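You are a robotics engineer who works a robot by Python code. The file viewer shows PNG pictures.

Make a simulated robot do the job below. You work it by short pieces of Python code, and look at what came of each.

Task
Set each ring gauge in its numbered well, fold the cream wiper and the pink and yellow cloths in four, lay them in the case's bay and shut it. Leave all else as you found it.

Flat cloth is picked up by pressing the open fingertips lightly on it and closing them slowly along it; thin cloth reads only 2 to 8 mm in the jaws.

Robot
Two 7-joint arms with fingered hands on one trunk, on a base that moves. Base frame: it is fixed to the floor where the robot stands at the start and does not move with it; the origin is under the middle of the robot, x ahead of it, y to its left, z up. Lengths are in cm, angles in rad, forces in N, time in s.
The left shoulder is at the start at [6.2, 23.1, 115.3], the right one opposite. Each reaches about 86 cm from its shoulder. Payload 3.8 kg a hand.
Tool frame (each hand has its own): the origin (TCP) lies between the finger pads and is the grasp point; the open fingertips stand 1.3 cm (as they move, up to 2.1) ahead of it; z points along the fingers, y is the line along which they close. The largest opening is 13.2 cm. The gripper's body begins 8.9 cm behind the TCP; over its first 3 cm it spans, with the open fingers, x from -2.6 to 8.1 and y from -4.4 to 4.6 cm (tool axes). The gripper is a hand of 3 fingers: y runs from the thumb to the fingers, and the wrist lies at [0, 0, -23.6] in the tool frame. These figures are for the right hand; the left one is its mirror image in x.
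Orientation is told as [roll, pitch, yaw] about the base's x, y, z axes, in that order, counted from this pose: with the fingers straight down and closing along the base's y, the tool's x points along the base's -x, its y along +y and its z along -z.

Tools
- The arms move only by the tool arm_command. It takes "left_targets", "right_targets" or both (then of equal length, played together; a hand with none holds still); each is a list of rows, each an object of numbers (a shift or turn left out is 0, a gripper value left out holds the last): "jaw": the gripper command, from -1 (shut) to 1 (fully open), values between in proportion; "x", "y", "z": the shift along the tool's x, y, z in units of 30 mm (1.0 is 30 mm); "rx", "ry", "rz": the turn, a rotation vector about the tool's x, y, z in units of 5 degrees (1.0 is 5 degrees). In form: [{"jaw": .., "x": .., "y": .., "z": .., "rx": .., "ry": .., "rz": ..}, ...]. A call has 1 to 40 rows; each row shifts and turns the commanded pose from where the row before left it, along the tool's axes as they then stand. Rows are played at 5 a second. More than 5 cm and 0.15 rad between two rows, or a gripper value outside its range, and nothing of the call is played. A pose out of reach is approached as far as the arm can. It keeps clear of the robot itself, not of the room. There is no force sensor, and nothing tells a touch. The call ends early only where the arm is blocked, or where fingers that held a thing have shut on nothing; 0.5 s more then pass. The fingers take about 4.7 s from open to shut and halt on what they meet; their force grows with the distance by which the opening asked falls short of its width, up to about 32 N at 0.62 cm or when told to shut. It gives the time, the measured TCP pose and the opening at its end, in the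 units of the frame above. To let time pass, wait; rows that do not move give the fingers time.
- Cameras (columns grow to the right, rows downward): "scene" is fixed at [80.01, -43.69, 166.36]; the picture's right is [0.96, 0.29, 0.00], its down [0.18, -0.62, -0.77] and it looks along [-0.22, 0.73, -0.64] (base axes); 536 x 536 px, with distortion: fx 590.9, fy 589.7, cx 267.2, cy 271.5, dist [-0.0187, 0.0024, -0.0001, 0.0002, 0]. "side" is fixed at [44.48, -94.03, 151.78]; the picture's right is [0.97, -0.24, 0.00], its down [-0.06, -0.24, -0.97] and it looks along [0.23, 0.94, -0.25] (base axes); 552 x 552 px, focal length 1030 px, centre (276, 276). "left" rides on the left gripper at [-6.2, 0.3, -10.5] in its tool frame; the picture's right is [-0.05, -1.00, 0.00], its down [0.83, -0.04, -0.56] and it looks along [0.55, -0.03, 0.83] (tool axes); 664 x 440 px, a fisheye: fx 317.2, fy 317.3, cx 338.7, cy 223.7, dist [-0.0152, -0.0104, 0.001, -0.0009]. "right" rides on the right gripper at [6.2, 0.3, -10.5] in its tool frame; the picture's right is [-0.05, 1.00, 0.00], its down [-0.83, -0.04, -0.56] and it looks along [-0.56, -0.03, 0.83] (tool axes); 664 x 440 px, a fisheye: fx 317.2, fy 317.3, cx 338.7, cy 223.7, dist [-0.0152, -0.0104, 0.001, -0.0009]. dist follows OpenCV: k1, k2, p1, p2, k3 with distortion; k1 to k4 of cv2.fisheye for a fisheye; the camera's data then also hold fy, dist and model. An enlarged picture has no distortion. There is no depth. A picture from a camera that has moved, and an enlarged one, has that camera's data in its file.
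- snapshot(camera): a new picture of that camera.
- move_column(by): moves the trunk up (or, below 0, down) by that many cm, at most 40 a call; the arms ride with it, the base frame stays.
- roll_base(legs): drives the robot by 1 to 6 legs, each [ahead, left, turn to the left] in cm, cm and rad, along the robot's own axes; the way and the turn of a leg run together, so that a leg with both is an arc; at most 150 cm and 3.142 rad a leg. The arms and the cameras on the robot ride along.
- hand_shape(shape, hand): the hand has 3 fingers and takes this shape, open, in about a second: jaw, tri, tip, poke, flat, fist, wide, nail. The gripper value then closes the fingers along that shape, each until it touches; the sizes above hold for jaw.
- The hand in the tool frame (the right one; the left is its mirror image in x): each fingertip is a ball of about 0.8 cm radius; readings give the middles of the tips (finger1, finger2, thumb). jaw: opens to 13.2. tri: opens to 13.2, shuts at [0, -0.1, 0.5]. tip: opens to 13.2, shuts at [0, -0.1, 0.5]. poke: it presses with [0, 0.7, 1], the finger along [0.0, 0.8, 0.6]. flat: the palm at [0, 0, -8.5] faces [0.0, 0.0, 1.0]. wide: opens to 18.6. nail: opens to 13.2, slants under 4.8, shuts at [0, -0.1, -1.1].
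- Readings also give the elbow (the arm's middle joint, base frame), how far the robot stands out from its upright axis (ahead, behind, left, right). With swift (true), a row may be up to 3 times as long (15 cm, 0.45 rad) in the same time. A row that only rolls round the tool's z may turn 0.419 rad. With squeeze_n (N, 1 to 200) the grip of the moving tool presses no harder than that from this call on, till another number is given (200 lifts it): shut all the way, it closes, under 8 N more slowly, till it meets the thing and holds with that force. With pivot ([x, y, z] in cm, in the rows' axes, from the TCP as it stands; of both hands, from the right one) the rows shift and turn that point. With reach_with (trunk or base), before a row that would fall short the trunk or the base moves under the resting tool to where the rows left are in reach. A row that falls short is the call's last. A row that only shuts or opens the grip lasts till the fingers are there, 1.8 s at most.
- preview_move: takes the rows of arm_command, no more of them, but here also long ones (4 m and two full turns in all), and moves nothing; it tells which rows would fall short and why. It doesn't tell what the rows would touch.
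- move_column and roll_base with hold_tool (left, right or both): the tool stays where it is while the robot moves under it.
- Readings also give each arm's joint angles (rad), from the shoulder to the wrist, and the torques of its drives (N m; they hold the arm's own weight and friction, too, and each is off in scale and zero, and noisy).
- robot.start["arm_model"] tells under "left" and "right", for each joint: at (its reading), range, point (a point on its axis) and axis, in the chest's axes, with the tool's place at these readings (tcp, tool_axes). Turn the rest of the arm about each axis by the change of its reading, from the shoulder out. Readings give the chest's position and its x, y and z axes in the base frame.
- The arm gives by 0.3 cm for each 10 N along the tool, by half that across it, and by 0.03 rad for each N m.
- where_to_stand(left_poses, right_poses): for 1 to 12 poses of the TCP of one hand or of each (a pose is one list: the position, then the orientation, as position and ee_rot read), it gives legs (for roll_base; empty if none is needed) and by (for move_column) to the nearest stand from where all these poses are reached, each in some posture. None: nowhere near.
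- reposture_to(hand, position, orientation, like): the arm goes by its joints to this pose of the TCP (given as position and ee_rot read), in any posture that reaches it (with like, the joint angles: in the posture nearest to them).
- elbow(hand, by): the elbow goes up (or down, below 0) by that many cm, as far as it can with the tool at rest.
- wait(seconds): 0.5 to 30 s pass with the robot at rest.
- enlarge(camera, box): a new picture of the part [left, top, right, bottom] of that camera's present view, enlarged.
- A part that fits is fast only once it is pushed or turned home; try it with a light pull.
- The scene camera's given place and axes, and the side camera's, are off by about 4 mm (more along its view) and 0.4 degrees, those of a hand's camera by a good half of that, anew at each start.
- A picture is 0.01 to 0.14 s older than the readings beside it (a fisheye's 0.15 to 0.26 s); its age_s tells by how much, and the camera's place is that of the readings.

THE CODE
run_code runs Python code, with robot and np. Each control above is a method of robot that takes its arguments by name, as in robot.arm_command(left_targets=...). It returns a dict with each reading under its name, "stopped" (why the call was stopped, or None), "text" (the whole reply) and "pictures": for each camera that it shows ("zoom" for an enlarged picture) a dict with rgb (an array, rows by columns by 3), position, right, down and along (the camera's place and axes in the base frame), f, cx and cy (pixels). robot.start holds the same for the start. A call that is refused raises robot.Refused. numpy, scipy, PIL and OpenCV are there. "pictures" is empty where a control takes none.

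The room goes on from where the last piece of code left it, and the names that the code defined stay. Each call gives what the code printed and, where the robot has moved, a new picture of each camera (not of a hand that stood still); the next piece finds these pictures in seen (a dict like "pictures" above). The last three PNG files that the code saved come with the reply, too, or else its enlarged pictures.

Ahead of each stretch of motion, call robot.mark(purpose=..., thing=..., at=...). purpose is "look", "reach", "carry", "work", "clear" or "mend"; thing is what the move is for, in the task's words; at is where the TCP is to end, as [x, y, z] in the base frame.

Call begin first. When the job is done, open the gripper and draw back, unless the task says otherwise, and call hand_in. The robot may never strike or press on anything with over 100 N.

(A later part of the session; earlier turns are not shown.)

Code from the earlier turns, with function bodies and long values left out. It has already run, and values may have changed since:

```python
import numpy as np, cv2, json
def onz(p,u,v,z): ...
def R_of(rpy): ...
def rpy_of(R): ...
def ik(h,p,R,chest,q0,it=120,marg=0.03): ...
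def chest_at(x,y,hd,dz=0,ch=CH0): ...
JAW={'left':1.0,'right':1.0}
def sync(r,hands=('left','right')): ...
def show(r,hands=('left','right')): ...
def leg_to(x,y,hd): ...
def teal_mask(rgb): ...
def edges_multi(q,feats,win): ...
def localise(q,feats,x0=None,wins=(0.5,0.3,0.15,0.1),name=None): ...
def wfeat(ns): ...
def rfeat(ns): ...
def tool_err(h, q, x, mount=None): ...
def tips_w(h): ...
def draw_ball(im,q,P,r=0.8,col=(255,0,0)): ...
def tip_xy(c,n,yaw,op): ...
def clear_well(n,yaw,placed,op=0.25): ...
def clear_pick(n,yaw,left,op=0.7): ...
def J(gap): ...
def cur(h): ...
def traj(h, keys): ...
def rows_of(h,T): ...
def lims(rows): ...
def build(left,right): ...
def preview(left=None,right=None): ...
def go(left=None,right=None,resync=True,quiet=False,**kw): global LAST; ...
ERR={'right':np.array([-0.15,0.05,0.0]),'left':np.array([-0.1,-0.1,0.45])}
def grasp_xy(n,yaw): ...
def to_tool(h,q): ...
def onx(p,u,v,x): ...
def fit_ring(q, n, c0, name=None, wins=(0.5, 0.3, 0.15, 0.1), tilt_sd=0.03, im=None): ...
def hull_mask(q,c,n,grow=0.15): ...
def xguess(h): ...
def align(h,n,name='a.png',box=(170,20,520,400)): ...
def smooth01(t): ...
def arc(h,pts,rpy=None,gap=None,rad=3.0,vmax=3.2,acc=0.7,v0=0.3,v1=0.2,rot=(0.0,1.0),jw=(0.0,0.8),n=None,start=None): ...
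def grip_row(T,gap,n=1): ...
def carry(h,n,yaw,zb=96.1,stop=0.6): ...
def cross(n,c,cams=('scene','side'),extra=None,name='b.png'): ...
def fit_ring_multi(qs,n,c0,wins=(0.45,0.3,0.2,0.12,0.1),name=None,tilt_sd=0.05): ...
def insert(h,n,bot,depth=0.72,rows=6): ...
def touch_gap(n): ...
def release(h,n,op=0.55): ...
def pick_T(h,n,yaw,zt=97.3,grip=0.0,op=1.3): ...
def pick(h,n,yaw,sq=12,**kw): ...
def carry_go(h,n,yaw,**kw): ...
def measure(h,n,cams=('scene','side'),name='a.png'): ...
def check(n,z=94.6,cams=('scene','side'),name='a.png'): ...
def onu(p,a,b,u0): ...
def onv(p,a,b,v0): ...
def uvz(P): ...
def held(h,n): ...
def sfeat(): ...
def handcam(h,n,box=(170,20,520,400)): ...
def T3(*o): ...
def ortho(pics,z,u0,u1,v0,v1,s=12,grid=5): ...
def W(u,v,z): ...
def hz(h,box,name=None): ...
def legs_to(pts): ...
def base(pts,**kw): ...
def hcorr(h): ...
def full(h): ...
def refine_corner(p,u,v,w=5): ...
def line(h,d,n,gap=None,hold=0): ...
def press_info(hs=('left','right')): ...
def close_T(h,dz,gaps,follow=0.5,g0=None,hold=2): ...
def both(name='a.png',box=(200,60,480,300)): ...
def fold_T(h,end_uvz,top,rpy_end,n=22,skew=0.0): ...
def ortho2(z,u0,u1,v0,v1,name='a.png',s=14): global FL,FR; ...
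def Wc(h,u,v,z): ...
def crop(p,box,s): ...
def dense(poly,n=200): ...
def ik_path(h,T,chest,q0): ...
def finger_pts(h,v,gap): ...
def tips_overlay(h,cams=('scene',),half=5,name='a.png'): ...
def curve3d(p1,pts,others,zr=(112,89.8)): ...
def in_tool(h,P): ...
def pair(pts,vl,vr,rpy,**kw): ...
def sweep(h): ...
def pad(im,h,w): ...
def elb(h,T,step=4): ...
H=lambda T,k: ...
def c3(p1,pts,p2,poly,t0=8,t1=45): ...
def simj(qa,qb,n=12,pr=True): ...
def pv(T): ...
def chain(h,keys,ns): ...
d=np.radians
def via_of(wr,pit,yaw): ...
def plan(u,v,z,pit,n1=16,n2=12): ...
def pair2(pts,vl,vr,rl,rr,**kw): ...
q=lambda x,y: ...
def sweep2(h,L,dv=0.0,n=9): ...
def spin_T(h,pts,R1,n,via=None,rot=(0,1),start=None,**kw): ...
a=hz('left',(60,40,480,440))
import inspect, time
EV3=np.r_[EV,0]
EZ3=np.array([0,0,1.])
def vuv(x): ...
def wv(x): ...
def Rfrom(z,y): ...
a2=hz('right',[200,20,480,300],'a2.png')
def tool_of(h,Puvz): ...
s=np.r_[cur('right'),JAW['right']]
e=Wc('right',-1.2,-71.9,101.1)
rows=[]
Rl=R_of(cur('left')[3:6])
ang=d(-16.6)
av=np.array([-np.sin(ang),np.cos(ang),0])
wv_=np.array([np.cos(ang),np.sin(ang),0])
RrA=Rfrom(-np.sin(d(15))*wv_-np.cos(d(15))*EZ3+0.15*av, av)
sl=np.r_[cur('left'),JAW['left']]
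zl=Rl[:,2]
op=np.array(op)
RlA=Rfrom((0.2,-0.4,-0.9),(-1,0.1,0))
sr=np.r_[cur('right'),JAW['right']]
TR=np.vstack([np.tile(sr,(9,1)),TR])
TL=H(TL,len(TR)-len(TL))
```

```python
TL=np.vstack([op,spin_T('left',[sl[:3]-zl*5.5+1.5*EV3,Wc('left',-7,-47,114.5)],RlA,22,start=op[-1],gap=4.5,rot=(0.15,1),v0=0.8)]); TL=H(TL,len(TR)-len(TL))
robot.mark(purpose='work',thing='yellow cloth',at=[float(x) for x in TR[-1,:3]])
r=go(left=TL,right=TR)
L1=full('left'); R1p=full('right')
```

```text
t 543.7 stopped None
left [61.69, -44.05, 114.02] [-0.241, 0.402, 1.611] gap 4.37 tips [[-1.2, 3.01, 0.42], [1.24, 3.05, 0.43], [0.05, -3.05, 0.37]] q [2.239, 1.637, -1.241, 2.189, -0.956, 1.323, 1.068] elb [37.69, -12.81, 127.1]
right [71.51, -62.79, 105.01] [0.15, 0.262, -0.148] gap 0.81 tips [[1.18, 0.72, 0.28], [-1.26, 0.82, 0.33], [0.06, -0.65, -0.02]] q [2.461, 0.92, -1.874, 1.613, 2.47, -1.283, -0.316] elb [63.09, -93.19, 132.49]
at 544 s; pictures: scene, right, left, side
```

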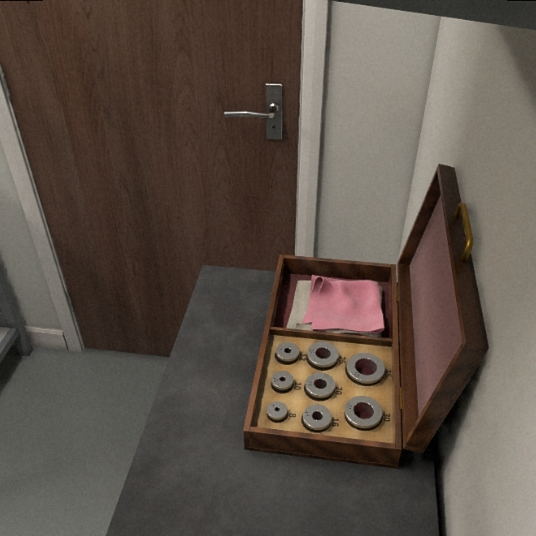

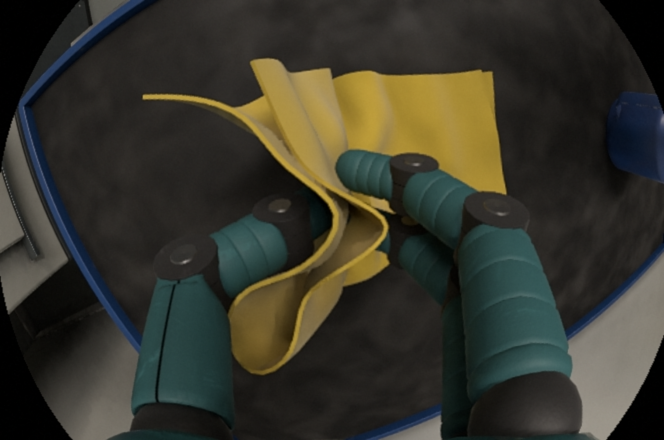

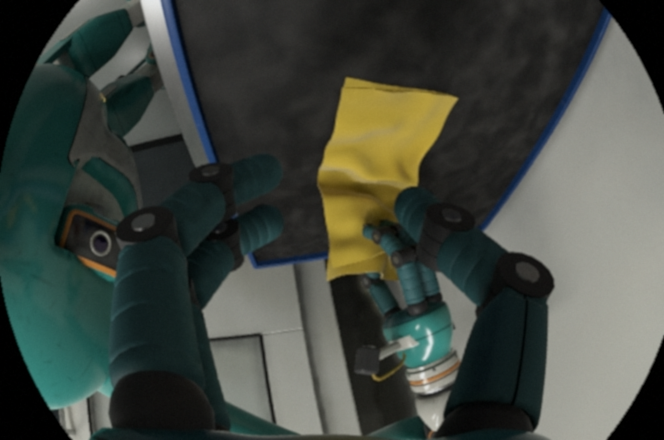

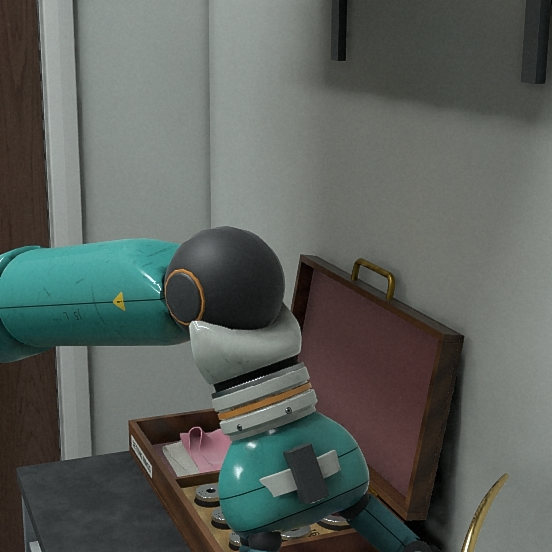

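```python
la=hz('left',[270,60,500,290],'la.png'); ra=hz('right',[130,20,530,420],'ra.png')
```

```text
at 545 s; pictures: la.png, ra.png
```

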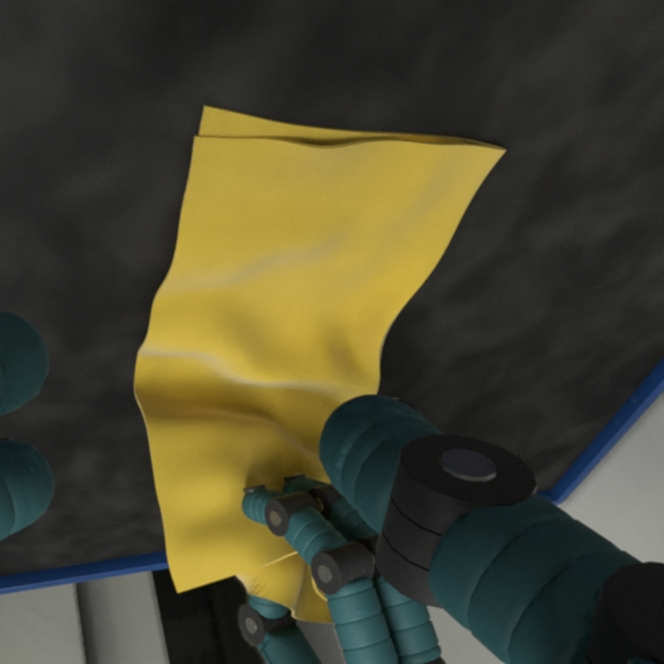

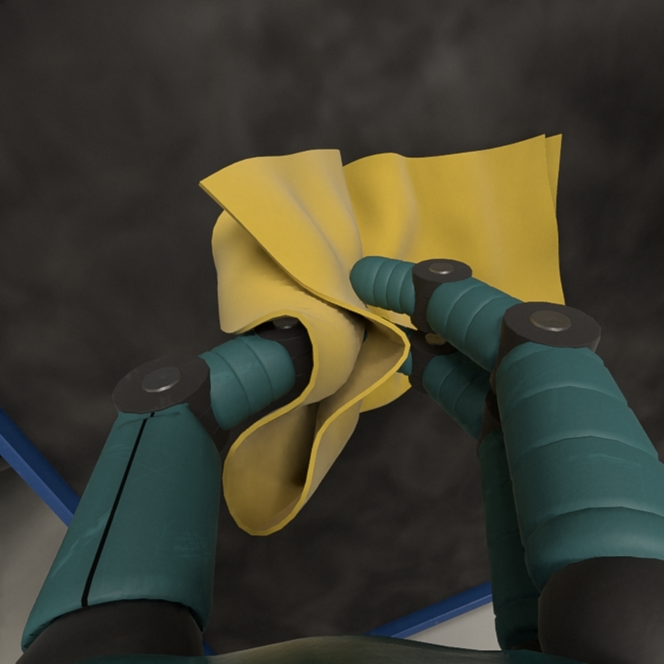

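```python
la=hz('left',[270,60,500,290],'la.png'); ra=hz('right',[130,20,530,420],'ra.png')
for nm,p in [('bot',(204,106)),('top',(194,136)),('tube',(507,150))]:
    print(nm,uvz(onz(la,*p,96.3 if nm=='bot' else 96.6)) if False else onz(la,*p,96.3 if nm=='bot' else 96.6))
print(T3((la,204,106),(ra,562,134)),T3((la,194,136),(ra,545,135)))
```

```text
bot [ 67.31 -49.27  96.3 ]
top [ 67.07 -50.25  96.6 ]
tube [ 80.33 -50.09  96.6 ]
(array([ -2.37, -52.35,  96.66]), [0.03, 0.03]) (array([ -2.68, -53.37,  96.81]), [0.01, 0.01])
at 545 s; pictures: la.png, ra.png
```

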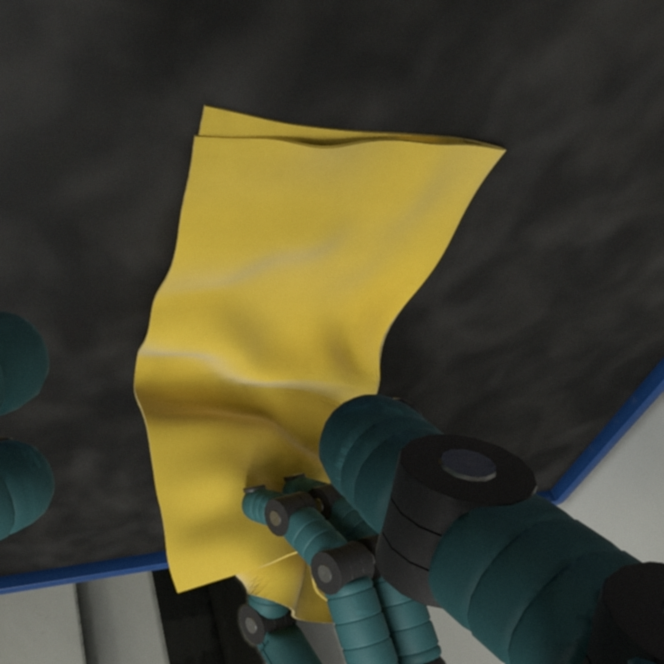

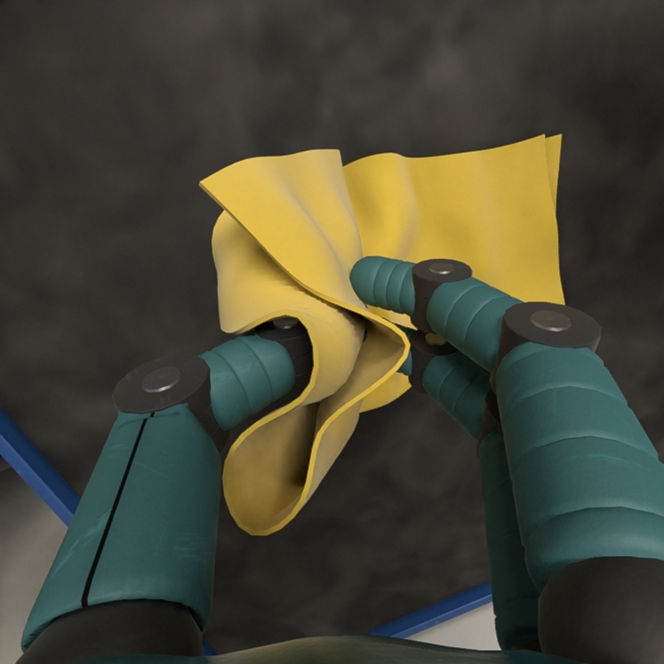

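```python
print('top corner',T3((la,177,592),(ra,200,183)))
print('tube end', uvz(onz(la,507,150,96.9)))
ang=d(-13); av=np.array([-np.sin(ang),np.cos(ang),0]); wv_=np.array([np.cos(ang),np.sin(ang),0])
def Rpage(phi,psi):
    z=np.tan(d(phi))*wv_-np.tan(d(psi))*av-EZ3
    z/=np.linalg.norm(z)
    x=-np.cos(d(phi))*wv_-np.sin(d(phi))*EZ3
    x-=z*(x@z); x/=np.linalg.norm(x)
    return Rfrom(z,np.cross(z,x))
RrB=Rpage(35,0)
TR=spin_T('right',[Wc('right',0.3,-63.5,105)],RrB,12)
TL=arc('left',[Wc('left',-7,-41,116)],n=12)
elb('right',TR,4); elb('left',TL,4); preview(left=TL,right=TR)
```

```text
top corner (array([ -4.82, -68.42, 107.71]), [0.0, 0.0])
tube end [ 10.31 -54.97  96.9 ]
right 3 [ 2.24  0.92 -1.44  1.77  1.98 -1.45  0.05] 0.0 elb [-10.2  -96.45 127.72] wr [ -0.59 -68.14 128.49]
right 7 [ 2.35  0.83 -1.5   1.94  1.69 -1.46  0.3 ] 0.0 elb [-10.56 -93.   130.47] wr [ -7.83 -63.4  127.17]
right 11 [ 2.44  0.73 -1.58  2.05  1.5  -1.52  0.49] 0.0 elb [-10.99 -89.33 132.28] wr [-12.81 -60.55 124.36]
left 3 [ 2.14  1.67 -1.12  2.17 -0.94  1.37  1.03] 0.0 elb [-27.32 -11.6  126.1 ] wr [-11.81 -35.34 135.62]
left 7 [ 2.1   1.74 -1.08  2.13 -0.91  1.42  0.94] 0.0 elb [-29.28 -10.7  125.58] wr [-11.83 -32.46 136.38]
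left 11 [ 2.08  1.77 -1.07  2.11 -0.89  1.44  0.9 ] 0.0 elb [-30.08 -10.39 125.4 ] wr [-11.84 -31.22 136.7 ]
{'left_targets': (12, array([0.85, 0.  ])), 'right_targets': (12, array([0.4 , 0.09]))}
every row is in reach
left fingertips at the last pose, as now bent (base frame): [[58.1, -37.7, 114.0], [58.2, -39.9, 115.0], [64.0, -38.0, 115.9]]
right fingertips at the last pose, as now bent (base frame): [[70.7, -59.1, 104.0], [72.7, -59.2, 105.4], [71.4, -60.5, 105.0]]
at 545 s; pictures: scene, side
```

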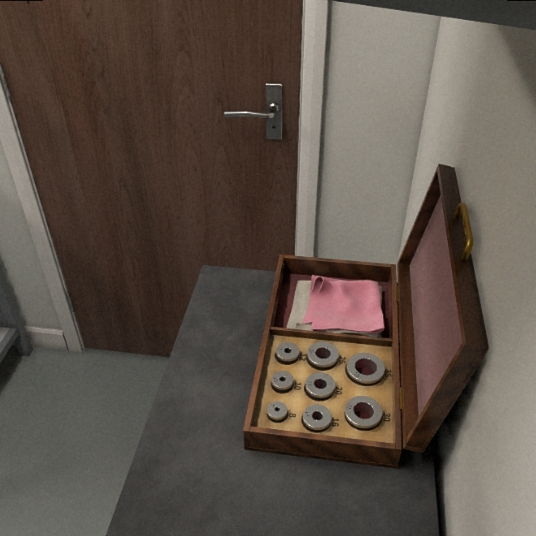

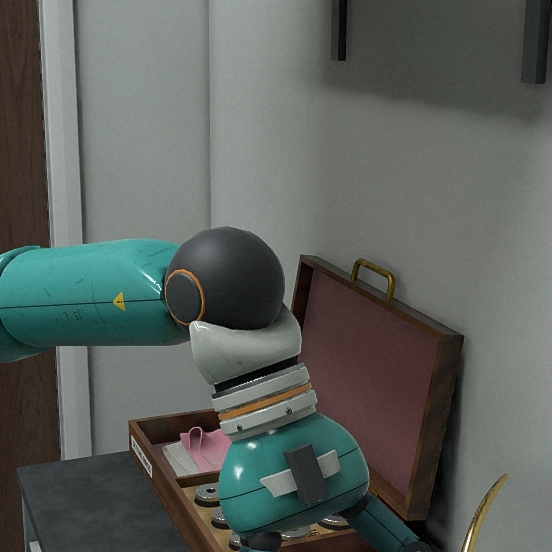

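```python
TR=spin_T('right',[Wc('right',0.6,-63.8,104.6)],RrB,12)
robot.mark(purpose='work',thing='yellow cloth',at=[float(x) for x in TR[-1,:3]])
r=go(left=TL,right=TR)
time.sleep(1.0)
la=hz('left',[270,90,470,290],'la.png'); ra=hz('right',[130,20,530,420],'ra.png')
```

```text
t 547.9 stopped None
left [60.9, -38.21, 115.64] [-0.239, 0.402, 1.611] gap 4.37 tips [[-1.2, 3.01, 0.42], [1.24, 3.05, 0.43], [0.05, -3.05, 0.37]] q [2.213, 1.777, -1.225, 2.114, -0.887, 1.426, 0.881] elb [33.49, -11.5, 126.11]
right [71.8, -60.09, 104.61] [-0.002, -0.614, -0.082] gap 0.81 tips [[1.18, 0.72, 0.28], [-1.26, 0.82, 0.33], [0.02, -0.49, 0.02]] q [2.667, 0.696, -1.857, 2.051, 1.6, -1.262, 0.49] elb [59.6, -85.51, 137.49]
at 548 s; pictures: scene, right, left, side, la.png, ra.png
```

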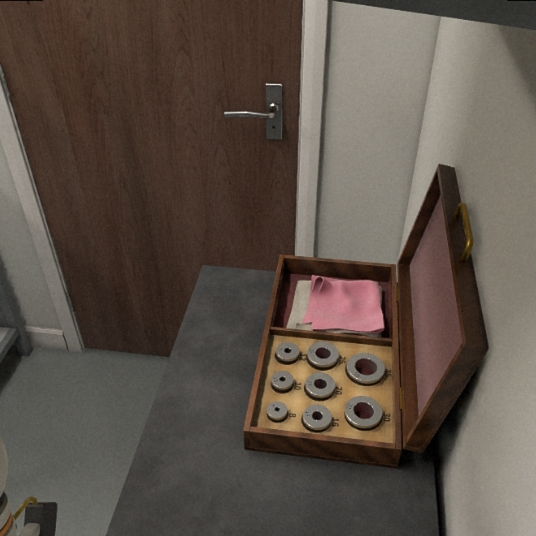

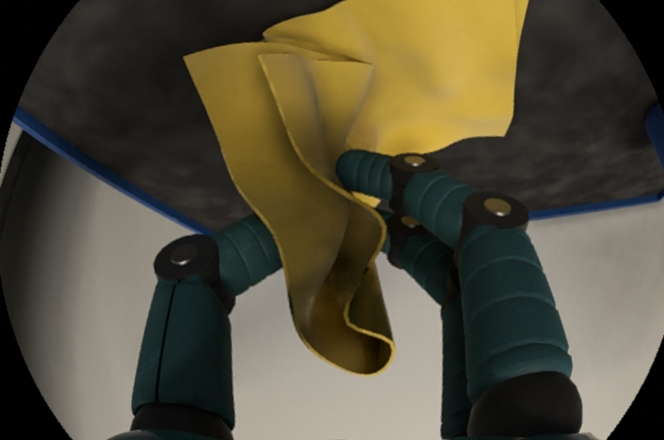

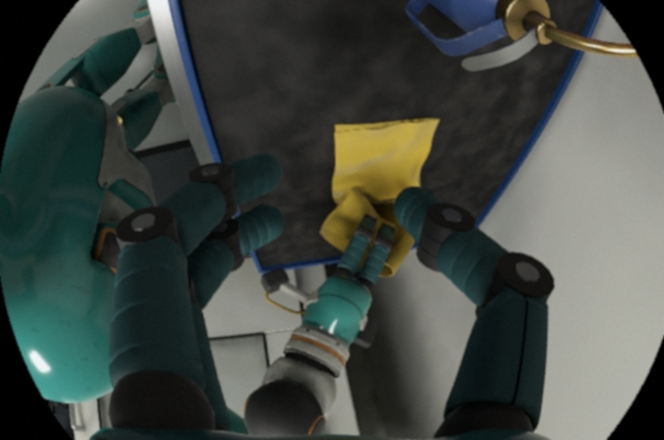

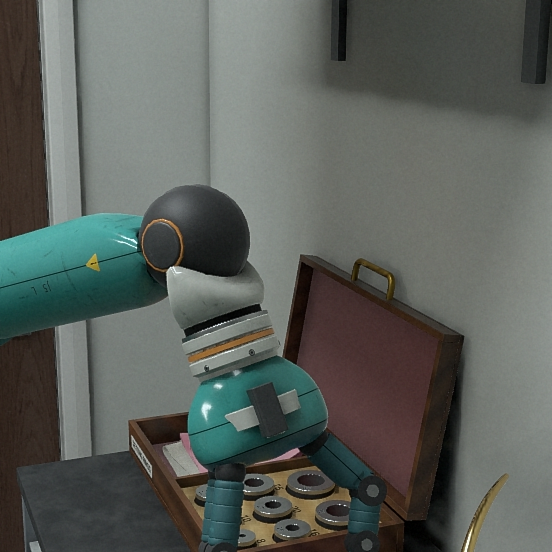

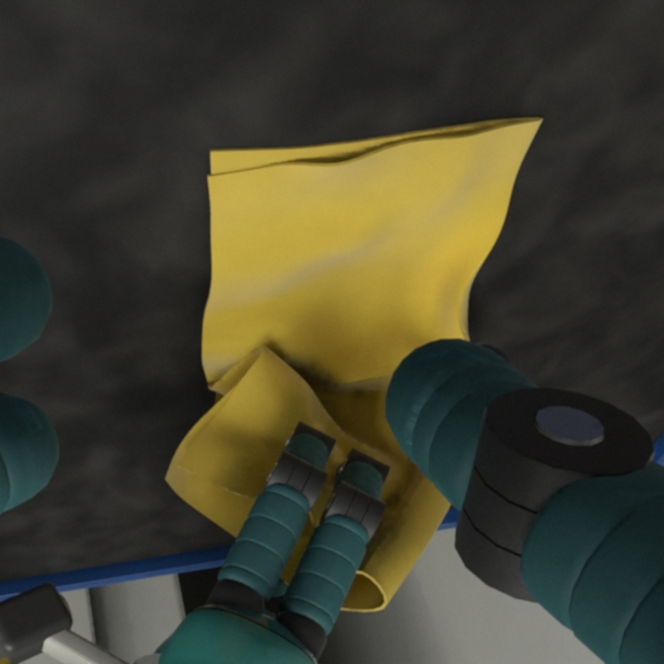

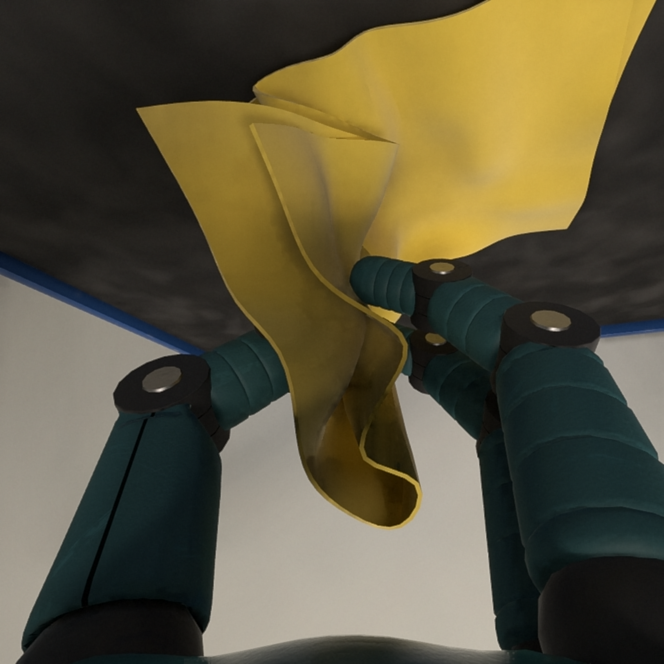

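```python
for nm,pa,pb in [('outer',(165,478),(136,108)),('inner',(178,462),(252,124)),('kink',(265,347),(395,142)),('apex',(368,611),(390,527)),('fold',(210,388),(253,92)),('tubeL',(543,118),(571,228))]:
    o=T3((la,*pa),(ra,*pb)); print(nm,o,tool_of('right',o[0]))
for nm,p,z in [('bot',(210,151),96.5),('top',(208,176),96.8),('tube',(543,118),97),('side',(203,340),96.7),('tubeside',(470,320),97)]: print(nm,uvz(onz(la,*p,z)))
im=ortho([la],96.7,-10,16,-74,-48,s=24,grid=5)
from PIL import Image
Image.fromarray(im).save('o.png')
```

```text
outer (array([ -5.41, -67.02, 101.88]), [0.21, 0.21]) [ 5.8 -4.4 -0.7]
inner (array([ -4.99, -64.31, 102.8 ]), [0.19, 0.19]) [ 5.4 -1.7 -1.6]
kink (array([ -0.73, -61.76,  99.33]), [0.22, 0.22]) [4.5 1.7 3.3]
apex (array([  0.82, -62.98, 111.01]), [0.22, 0.22]) [-3.7  0.9 -5.2]
fold (array([ -2.72, -65.96,  98.06]), [0.26, 0.26]) [ 6.  -2.8  3.8]
tubeL (array([  9.69, -53.23,  96.87]), [0.24, 0.24]) [-0.9 12.3 10.1]
bot [ -2.67 -53.82  96.5 ]
top [ -2.77 -54.7   96.8 ]
tube [  9.87 -53.34  97.  ]
side [ -2.61 -64.35  96.7 ]
tubeside [ 10.37 -64.99  97.  ]
at 548 s; pictures: o.png
```

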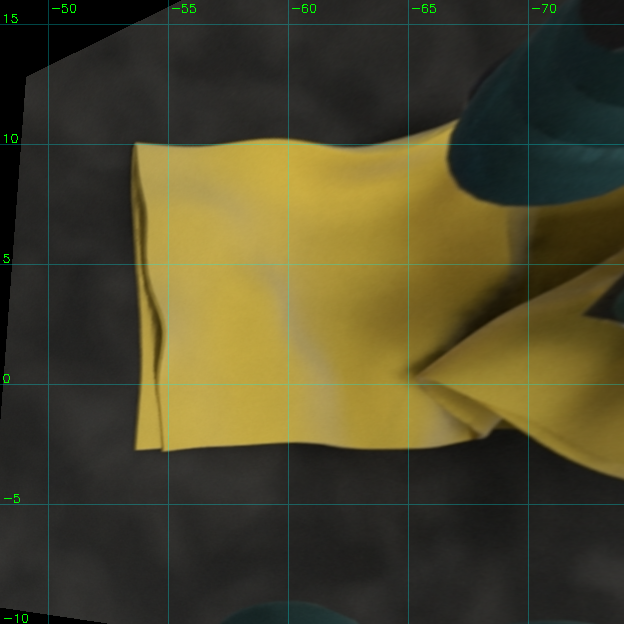

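```python
ang=d(0.5); av=np.array([-np.sin(ang),np.cos(ang),0]); wv_=np.array([np.cos(ang),np.sin(ang),0])
def Rpage(phi,psi):
    # sheet plane leans forward by psi; hand turned in that plane by phi
    dn=-np.sin(d(psi))*av-np.cos(d(psi))*EZ3; y=np.cos(d(psi))*av-np.sin(d(psi))*EZ3
    return Rfrom(np.sin(d(phi))*wv_+np.cos(d(phi))*dn,y)
RrC=Rpage(-18,32)
TR=spin_T('right',[Wc('right',2.6,-60.3,103.6),Wc('right',4.0,-57.3,99.0)],RrC,22,via=[Rpage(14,24)],rot=(0,0.95))
TL=H(arc('left',[Wc('left',-10,-35,117.5)],n=12),10)
elb('right',TR,4); elb('left',TL,6); preview(left=TL,right=TR)
print([np.round(vuv(RrC[:,i]),2) for i in range(3)])
```

```text
right 3 [ 2.45  0.66 -1.62  1.9   1.61 -1.53  0.28] 0.0 elb [-10.78 -87.28 132.19] wr [ -9.83 -58.34 124.72]
right 7 [ 2.47  0.51 -1.7   1.62  1.79 -1.57 -0.02] 0.0 elb [-10.85 -82.35 131.87] wr [ -5.63 -53.81 124.59]
right 11 [ 2.47  0.3  -1.83  1.25  2.01 -1.65 -0.32] 0.0 elb [-11.33 -76.04 129.85] wr [ -0.18 -49.18 122.87]
right 15 [ 2.41  0.08 -2.    0.78  2.26 -1.83 -0.57] 0.0 elb [-11.92 -70.28 124.99] wr [  6.04 -46.75 120.71]
right 19 [ 2.22 -0.2  -2.32  0.1   2.48 -1.98 -0.85] 8.56 elb [-13.76 -65.05 115.59] wr [  9.32 -46.32 118.9 ]
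right 21 [ 2.22 -0.2  -2.3   0.1   2.47 -1.98 -0.84] 9.15 elb [-13.7  -65.11 115.48] wr [  9.48 -46.48 118.66]
left 5 [ 2.09  1.88 -1.07  2.1  -0.83  1.5   0.8 ] 0.0 elb [-33.61  -9.5  125.11] wr [-13.49 -27.77 137.6 ]
left 11 [ 1.95  1.96 -0.94  2.08 -0.79  1.54  0.72] 0.0 elb [-36.17  -9.13 124.86] wr [-14.79 -25.22 138.21]
left 17 [ 1.83  1.97 -0.82  2.07 -0.78  1.54  0.71] 0.0 elb [-36.27  -9.17 124.96] wr [-14.79 -25.22 138.21]
left 21 [ 1.76  1.97 -0.75  2.07 -0.77  1.54  0.71] 0.0 elb [-36.34  -9.2  125.04] wr [-14.79 -25.22 138.21]
{'left_targets': (22, array([0.97, 0.  ])), 'right_targets': (22, array([0.76, 0.07]))}
every row is in reach
left fingertips at the last pose, as now bent (base frame): [[54.2, -32.2, 115.4], [54.3, -34.4, 116.4], [60.1, -32.4, 117.3]]
right fingertips at the last pose, as now bent (base frame): [[72.9, -52.8, 98.7], [75.2, -52.8, 98.0], [74.3, -53.7, 99.3]]
[array([-0.95,  0.16,  0.26]), array([-0.01,  0.85, -0.53]), array([-0.3 , -0.51, -0.81])]
at 548 s; pictures: scene, side
```

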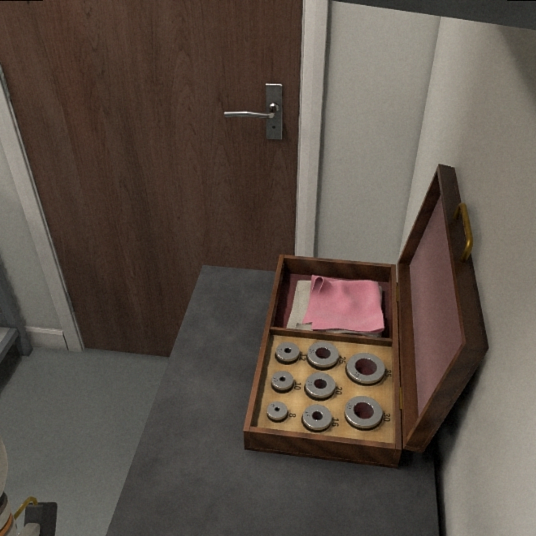

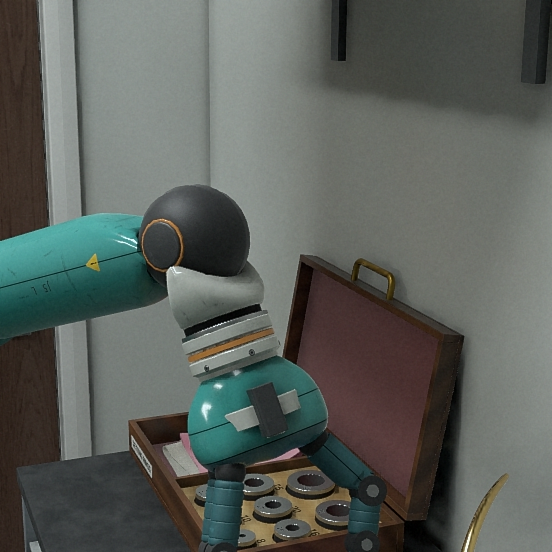

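```python
def setang(x):
    global av,wv_
    a_=d(x); av=np.array([-np.sin(a_),np.cos(a_),0]); wv_=np.array([np.cos(a_),np.sin(a_),0])
setang(-15)
RrC=Rpage(0,22)
TR=spin_T('right',[Wc('right',2.6,-60.0,103.6),Wc('right',4.0,-56.9,99.1)],RrC,20,via=[Rpage(18,18)],rot=(0,0.95))
TL=H(arc('left',[Wc('left',-9.5,-37,117)],n=10),10)
elb('right',TR,4); preview(left=TL,right=TR)
```

```text
right 3 [ 2.44  0.66 -1.62  1.89  1.61 -1.53  0.36] 0.0 elb [-10.75 -87.13 132.14] wr [ -9.82 -58.18 124.68]
right 7 [ 2.46  0.5  -1.69  1.61  1.78 -1.56  0.17] 0.0 elb [-10.66 -82.17 131.52] wr [ -5.34 -53.59 124.53]
right 11 [ 2.45  0.34 -1.78  1.29  1.96 -1.61 -0.03] 0.0 elb [-10.72 -77.18 129.47] wr [ -0.4  -49.87 122.98]
right 15 [ 2.4   0.23 -1.84  1.03  2.12 -1.68 -0.18] 0.0 elb [-10.5  -74.43 126.81] wr [  4.08 -48.82 121.77]
right 19 [ 2.37  0.17 -1.87  0.86  2.19 -1.74 -0.27] 0.01 elb [-10.56 -72.77 125.02] wr [  6.37 -48.45 121.01]
{'left_targets': (20, array([0.78, 0.  ])), 'right_targets': (20, array([0.86, 0.05]))}
every row is in reach
left fingertips at the last pose, as now bent (base frame): [[55.0, -34.1, 115.0], [55.1, -36.3, 115.9], [60.9, -34.3, 116.9]]
right fingertips at the last pose, as now bent (base frame): [[73.0, -52.2, 98.5], [75.4, -52.4, 98.5], [74.1, -53.3, 99.3]]
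at 548 s; pictures: scene, side
```

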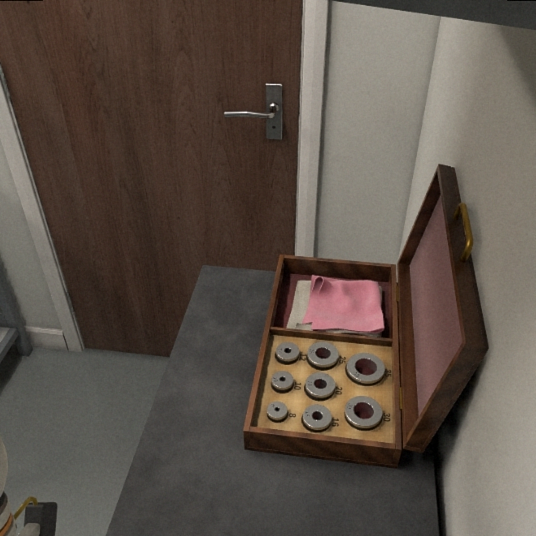

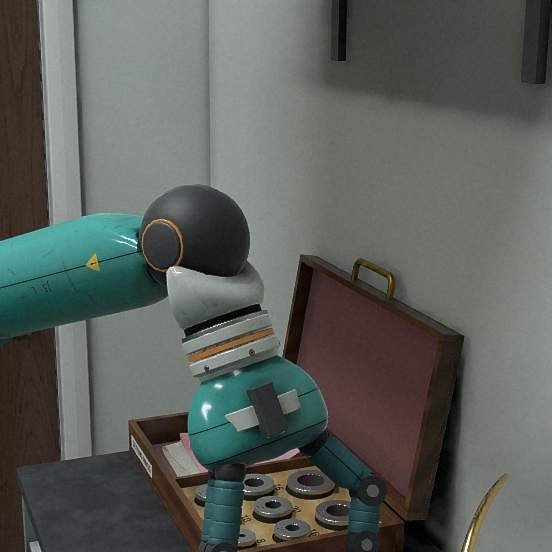

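```python
robot.mark(purpose='work',thing='yellow cloth',at=[float(x) for x in TR[-1,:3]])
r=go(right=TR)
time.sleep(1.0)
la=hz('left',[290,90,470,270],'la.png'); ra=hz('right',[110,0,550,440],'ra.png')
```

```text
t 552.6 stopped None
right [74.1, -52.78, 99.04] [-0.382, 0.007, -0.129] gap 0.78 tips [[1.18, 0.72, 0.28], [-1.17, 0.7, 0.22], [0.02, -0.49, 0.02]] q [2.314, 0.18, -1.761, 0.862, 2.093, -1.789, -0.237] elb [62.61, -71.0, 123.88]
at 553 s; pictures: scene, right, side, la.png, ra.png
```

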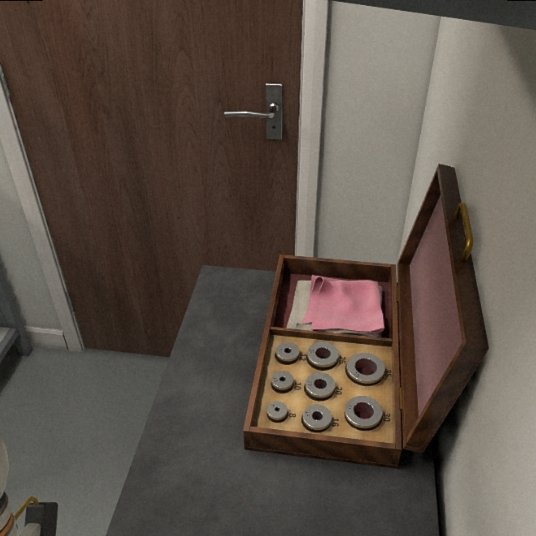

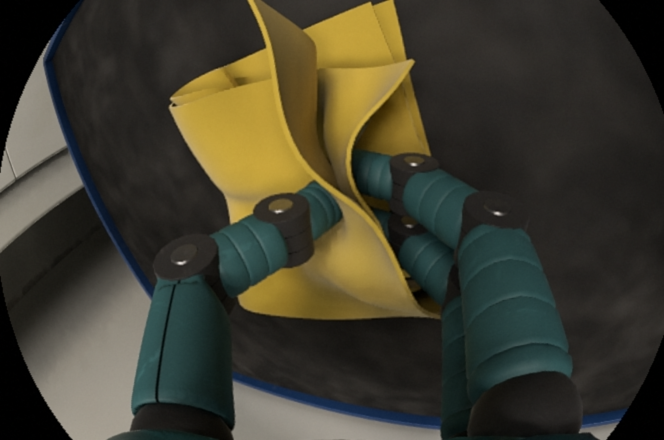

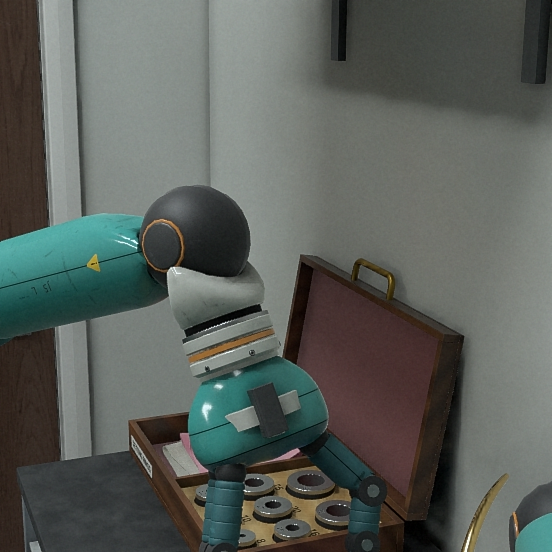

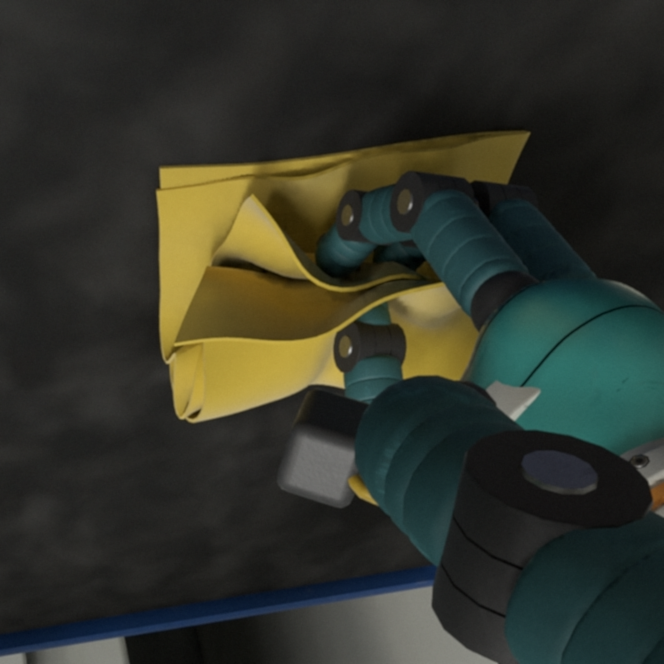

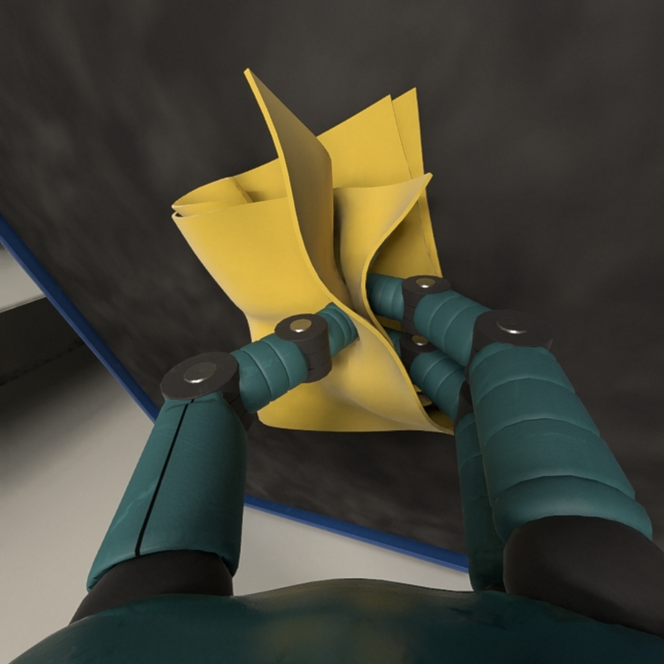

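```python
for nm,pa,pb in [('outer',(173,346),(247,69)),('inner',(251,196),(430,174)),('bend',(208,268),(332,168)),('fold',(187,420),(172,207)),('bot',(160,167),(416,88)),('top',(157,190),(390,96))]:
    o=T3((la,*pa),(ra,*pb)); print(nm,o)
print('tubeL',uvz(onz(la,530,131,97)))
for p in [(262,425),(300,430),(350,430),(410,432),(450,433),(250,320),(172,215)]: print(p,uvz(onz(ra,*p,97.8)))
```

```text
outer (array([ -3.25, -55.55, 102.31]), [0.17, 0.17])
inner (array([ -0.36, -52.94,  99.15]), [0.0, 0.0])
bend (array([ -1.43, -55.83,  99.1 ]), [0.07, 0.07])
fold (array([ -2.05, -62.15, 100.34]), [0.22, 0.22])
bot (array([ -2.73, -53.38,  96.92]), [0.04, 0.04])
top (array([ -2.82, -54.17,  97.05]), [0.05, 0.05])
tubeL [  9.88 -53.31  97.  ]
(262, 425) [ 12.35 -67.93  97.8 ]
(300, 430) [ 12.43 -64.36  97.8 ]
(350, 430) [ 11.91 -60.21  97.8 ]
(410, 432) [ 11.58 -56.32  97.8 ]
(450, 433) [ 11.37 -54.17  97.8 ]
(250, 320) [  3.82 -63.8   97.8 ]
(172, 215) [ -2.14 -65.37  97.8 ]
at 553 s; pictures: none, as the robot has not moved
```

```python
lb=hz('left',[320,140,400,220],'lb.png'); rb=hz('right',[150,10,330,190],'rb.png')
```

```text
at 553 s; pictures: lb.png, rb.png
```

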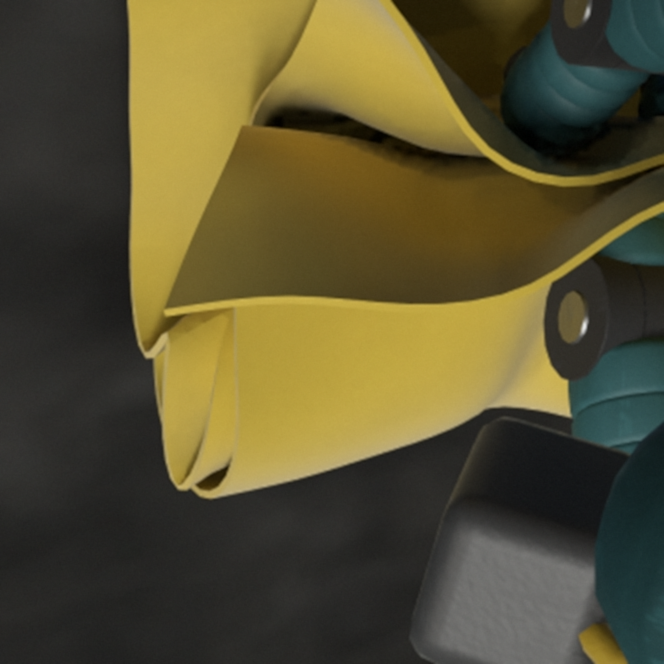

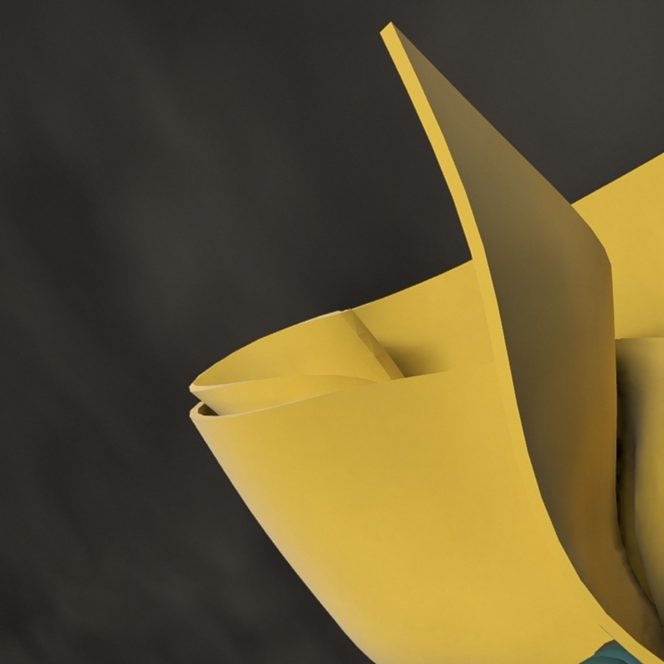

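```python
s=np.r_[cur('right'),JAW['right']]
A=wv(av); rows=[]
for g,f,z,ps in [(1.4,0.2,0.15,22),(2.0,0.5,0.3,21),(2.6,0.9,0.45,19),(3.2,1.6,0.55,17),(3.5,2.5,0.6,14),(3.5,3.5,0.7,11),(3.5,4.4,1.0,9),(3.5,5.0,1.7,7),(3.5,5.3,2.8,5),(3.5,5.2,4.3,3)]:
    t=s.copy(); t[:3]+=A*f+EZ3*z; t[3:6]=rpy_of(Rpage(0,ps)); t[6]=J(g); rows.append(t)
rows=np.array(rows)
RrP=Rfrom((0.2,0.33,-0.92),(-0.75,0.65,0))
T2=spin_T('right',[Wc('right',4.5,-54,109.5),Wc('right',-5,-84,113)],RrP,26,start=rows[-1],v0=1.6,gap=6,rot=(0.1,1),rad=5)
TR=np.vstack([rows,T2])
elb('right',TR,4); preview(right=TR)
print([np.round(vuv(RrP[:,i]),2) for i in range(3)])
```

```text
right 3 [ 2.35  0.19 -1.8   0.88  2.16 -1.7  -0.24] 0.0 elb [-10.24 -73.58 125.18] wr [  6.2  -48.78 122.19]
right 7 [ 2.32  0.23 -1.64  0.9   2.06 -1.62 -0.2 ] 0.0 elb [ -9.58 -74.88 124.9 ] wr [  6.04 -49.38 124.2 ]
right 11 [ 2.37  0.33 -1.58  0.98  2.08 -1.63 -0.18] 0.0 elb [ -9.75 -77.3  127.53] wr [  5.39 -51.56 129.11]
right 15 [ 2.42  0.55 -1.55  1.26  2.09 -1.61 -0.22] 0.0 elb [-10.2  -83.9  131.06] wr [  2.79 -57.07 133.45]
right 19 [ 2.39  0.84 -1.48  1.63  2.03 -1.55 -0.32] 0.0 elb [-11.34 -93.26 131.67] wr [ -0.91 -65.35 134.26]
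right 23 [ 2.34  1.13 -1.39  1.9   2.   -1.52 -0.55] 0.0 elb [ -14.62 -102.02  130.65] wr [ -4.5  -74.18 134.79]
right 27 [ 2.26  1.41 -1.3   2.06  2.03 -1.49 -0.87] 0.0 elb [ -19.75 -109.22  128.53] wr [ -7.46 -82.76 135.08]
right 31 [ 2.16  1.6  -1.2   2.12  2.09 -1.46 -1.2 ] 0.0 elb [ -24.32 -113.19  126.56] wr [ -9.13 -88.86 135.04]
right 35 [ 2.07  1.69 -1.11  2.13  2.13 -1.44 -1.42] 0.0 elb [ -26.65 -114.69  125.49] wr [ -9.65 -91.91 134.79]
{'right_targets': (36, array([1.86, 0.06]))}
every row is in reach
right fingertips at the last pose, as now bent (base frame): [[68.0, -81.4, 112.4], [69.2, -79.5, 113.3], [69.5, -81.2, 113.0]]
[array([-0.61, -0.7 , -0.38]), array([-0.77,  0.63,  0.06]), array([ 0.2 ,  0.33, -0.92])]
at 553 s; pictures: scene, side
```

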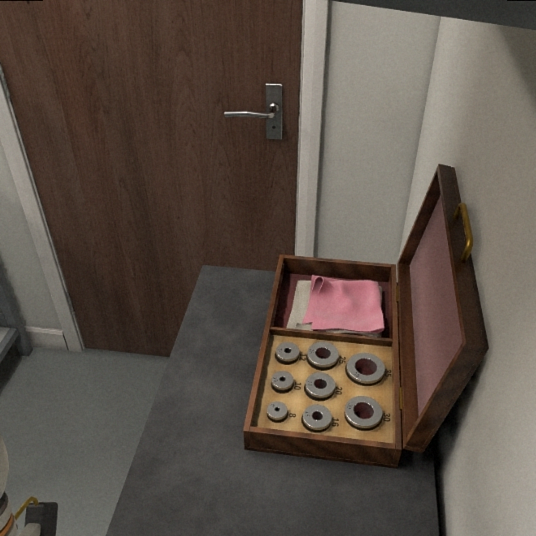

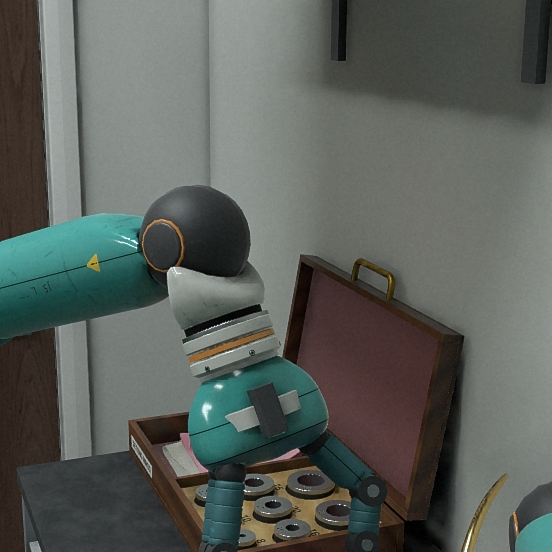

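```python
t=rows[-1].copy(); t[2]+=1.6; t[:3]-=0.3*A; t2=t.copy(); t2[2]+=1.0; t2[:3]-=0.5*A
TR=np.vstack([rows,t,t2])
robot.mark(purpose='clear',thing='yellow cloth',at=[float(x) for x in TR[-1,:3]])
r=go(right=TR)
time.sleep(1.0)
la=hz('left',[300,90,460,250],'la.png'); ra=hz('right',[110,0,550,440],'ra.png')
```

```text
t 555.3 stopped None
right [74.72, -48.43, 106.03] [-0.051, -0.005, -0.12] gap 3.4 tips [[1.25, 2.45, 0.67], [-1.21, 2.51, 0.45], [-0.01, -2.65, 0.35]] q [2.412, 0.326, -1.653, 0.969, 2.15, -1.599, -0.211] elb [62.7, -74.62, 128.59]
at 555 s; pictures: scene, right, side, la.png, ra.png
```

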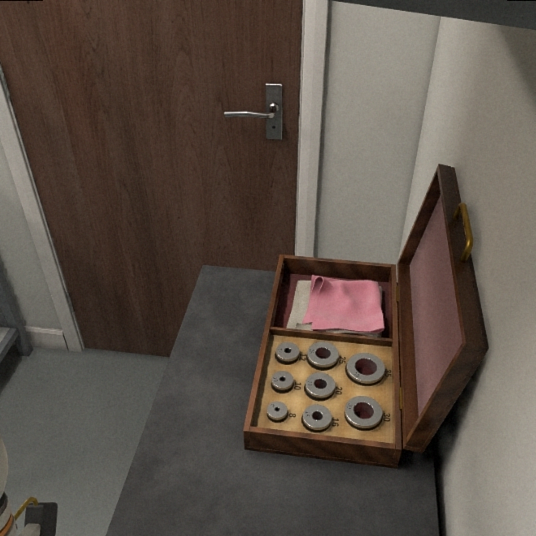

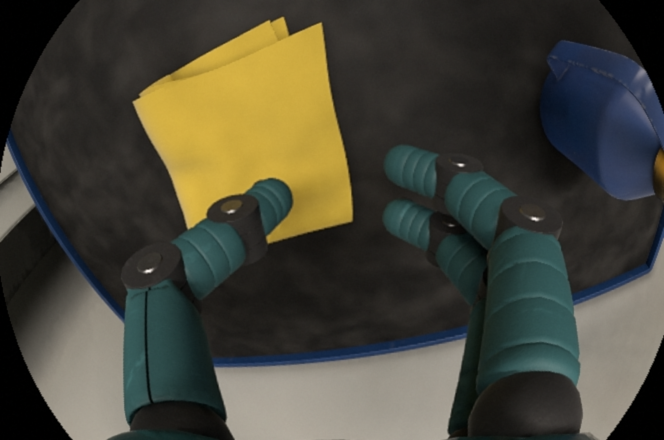

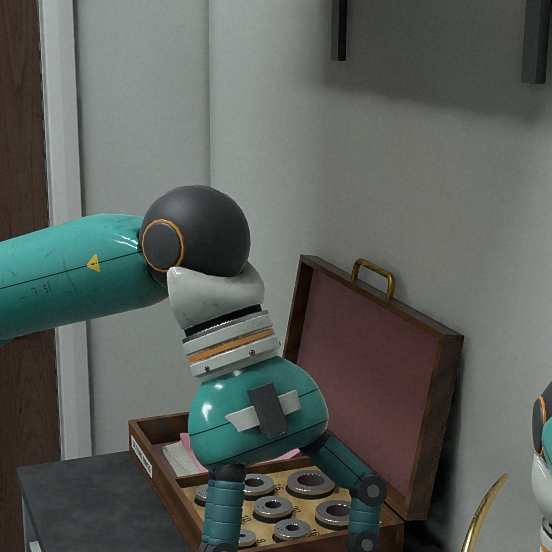

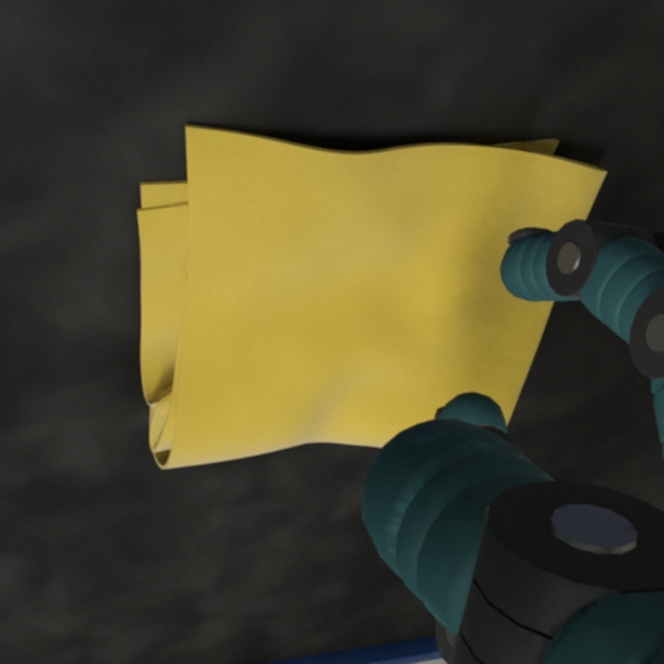

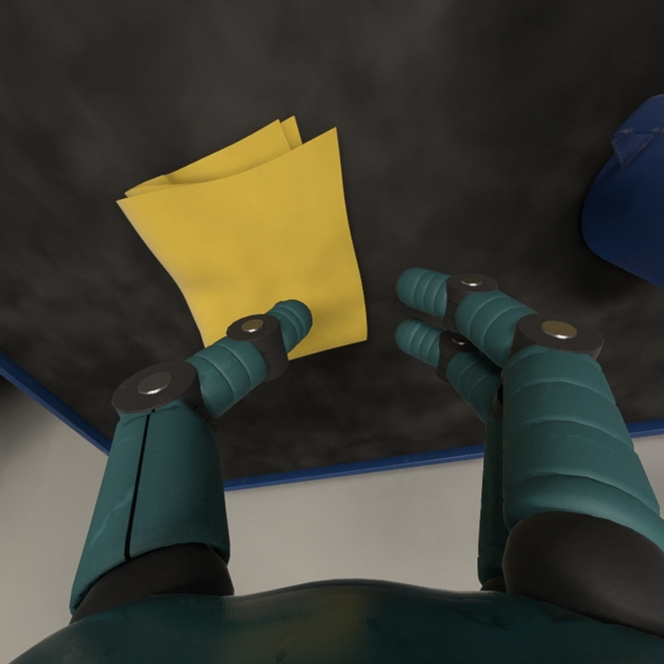

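```python
for nm,pa,pb in [('outer',(186,124),(336,127)),('tubeTop',(607,171),(367,341)),('fold',(163,468),(117,202)),('bot',(140,182),(295,116)),('top',(137,209),(279,120)),('pleat',(150,404),(166,176))]:
    o=T3((la,*pa),(ra,*pb)); print(nm,o)
print('tubeL',uvz(onz(la,557,139,97)))
c3(la,[(220,460),(280,447),(320,441),(380,447)],ra,[(117,202),(135,232),(160,262),(180,292),(195,320),(203,345)],t0=20,t1=50)
im=ortho([ra],97.8,-10,16,-74,-48,s=24,grid=5); Image.fromarray(im).save('o.png')
```

```text
outer (array([ -1.63, -51.89,  96.62]), [0.12, 0.12])
tubeTop (array([ 11.53, -54.08,  97.63]), [0.1, 0.1])
fold (array([ -2.04, -64.6 ,  98.94]), [0.19, 0.19])
bot (array([ -2.79, -53.88,  96.45]), [0.11, 0.11])
top (array([ -2.87, -54.76,  96.58]), [0.13, 0.13])
pleat (array([ -2.44, -61.54,  98.33]), [0.04, 0.04])
tubeL [  9.74 -53.22  97.  ]
(220, 460) [  0.47 -65.61  98.02] 0.1
(280, 447) [  2.93 -65.92  97.56] 0.2
(320, 441) [  4.66 -66.32  97.23] 0.1
(380, 447) [  6.84 -66.25  97.94] 0.1
at 555 s; pictures: o.png
```

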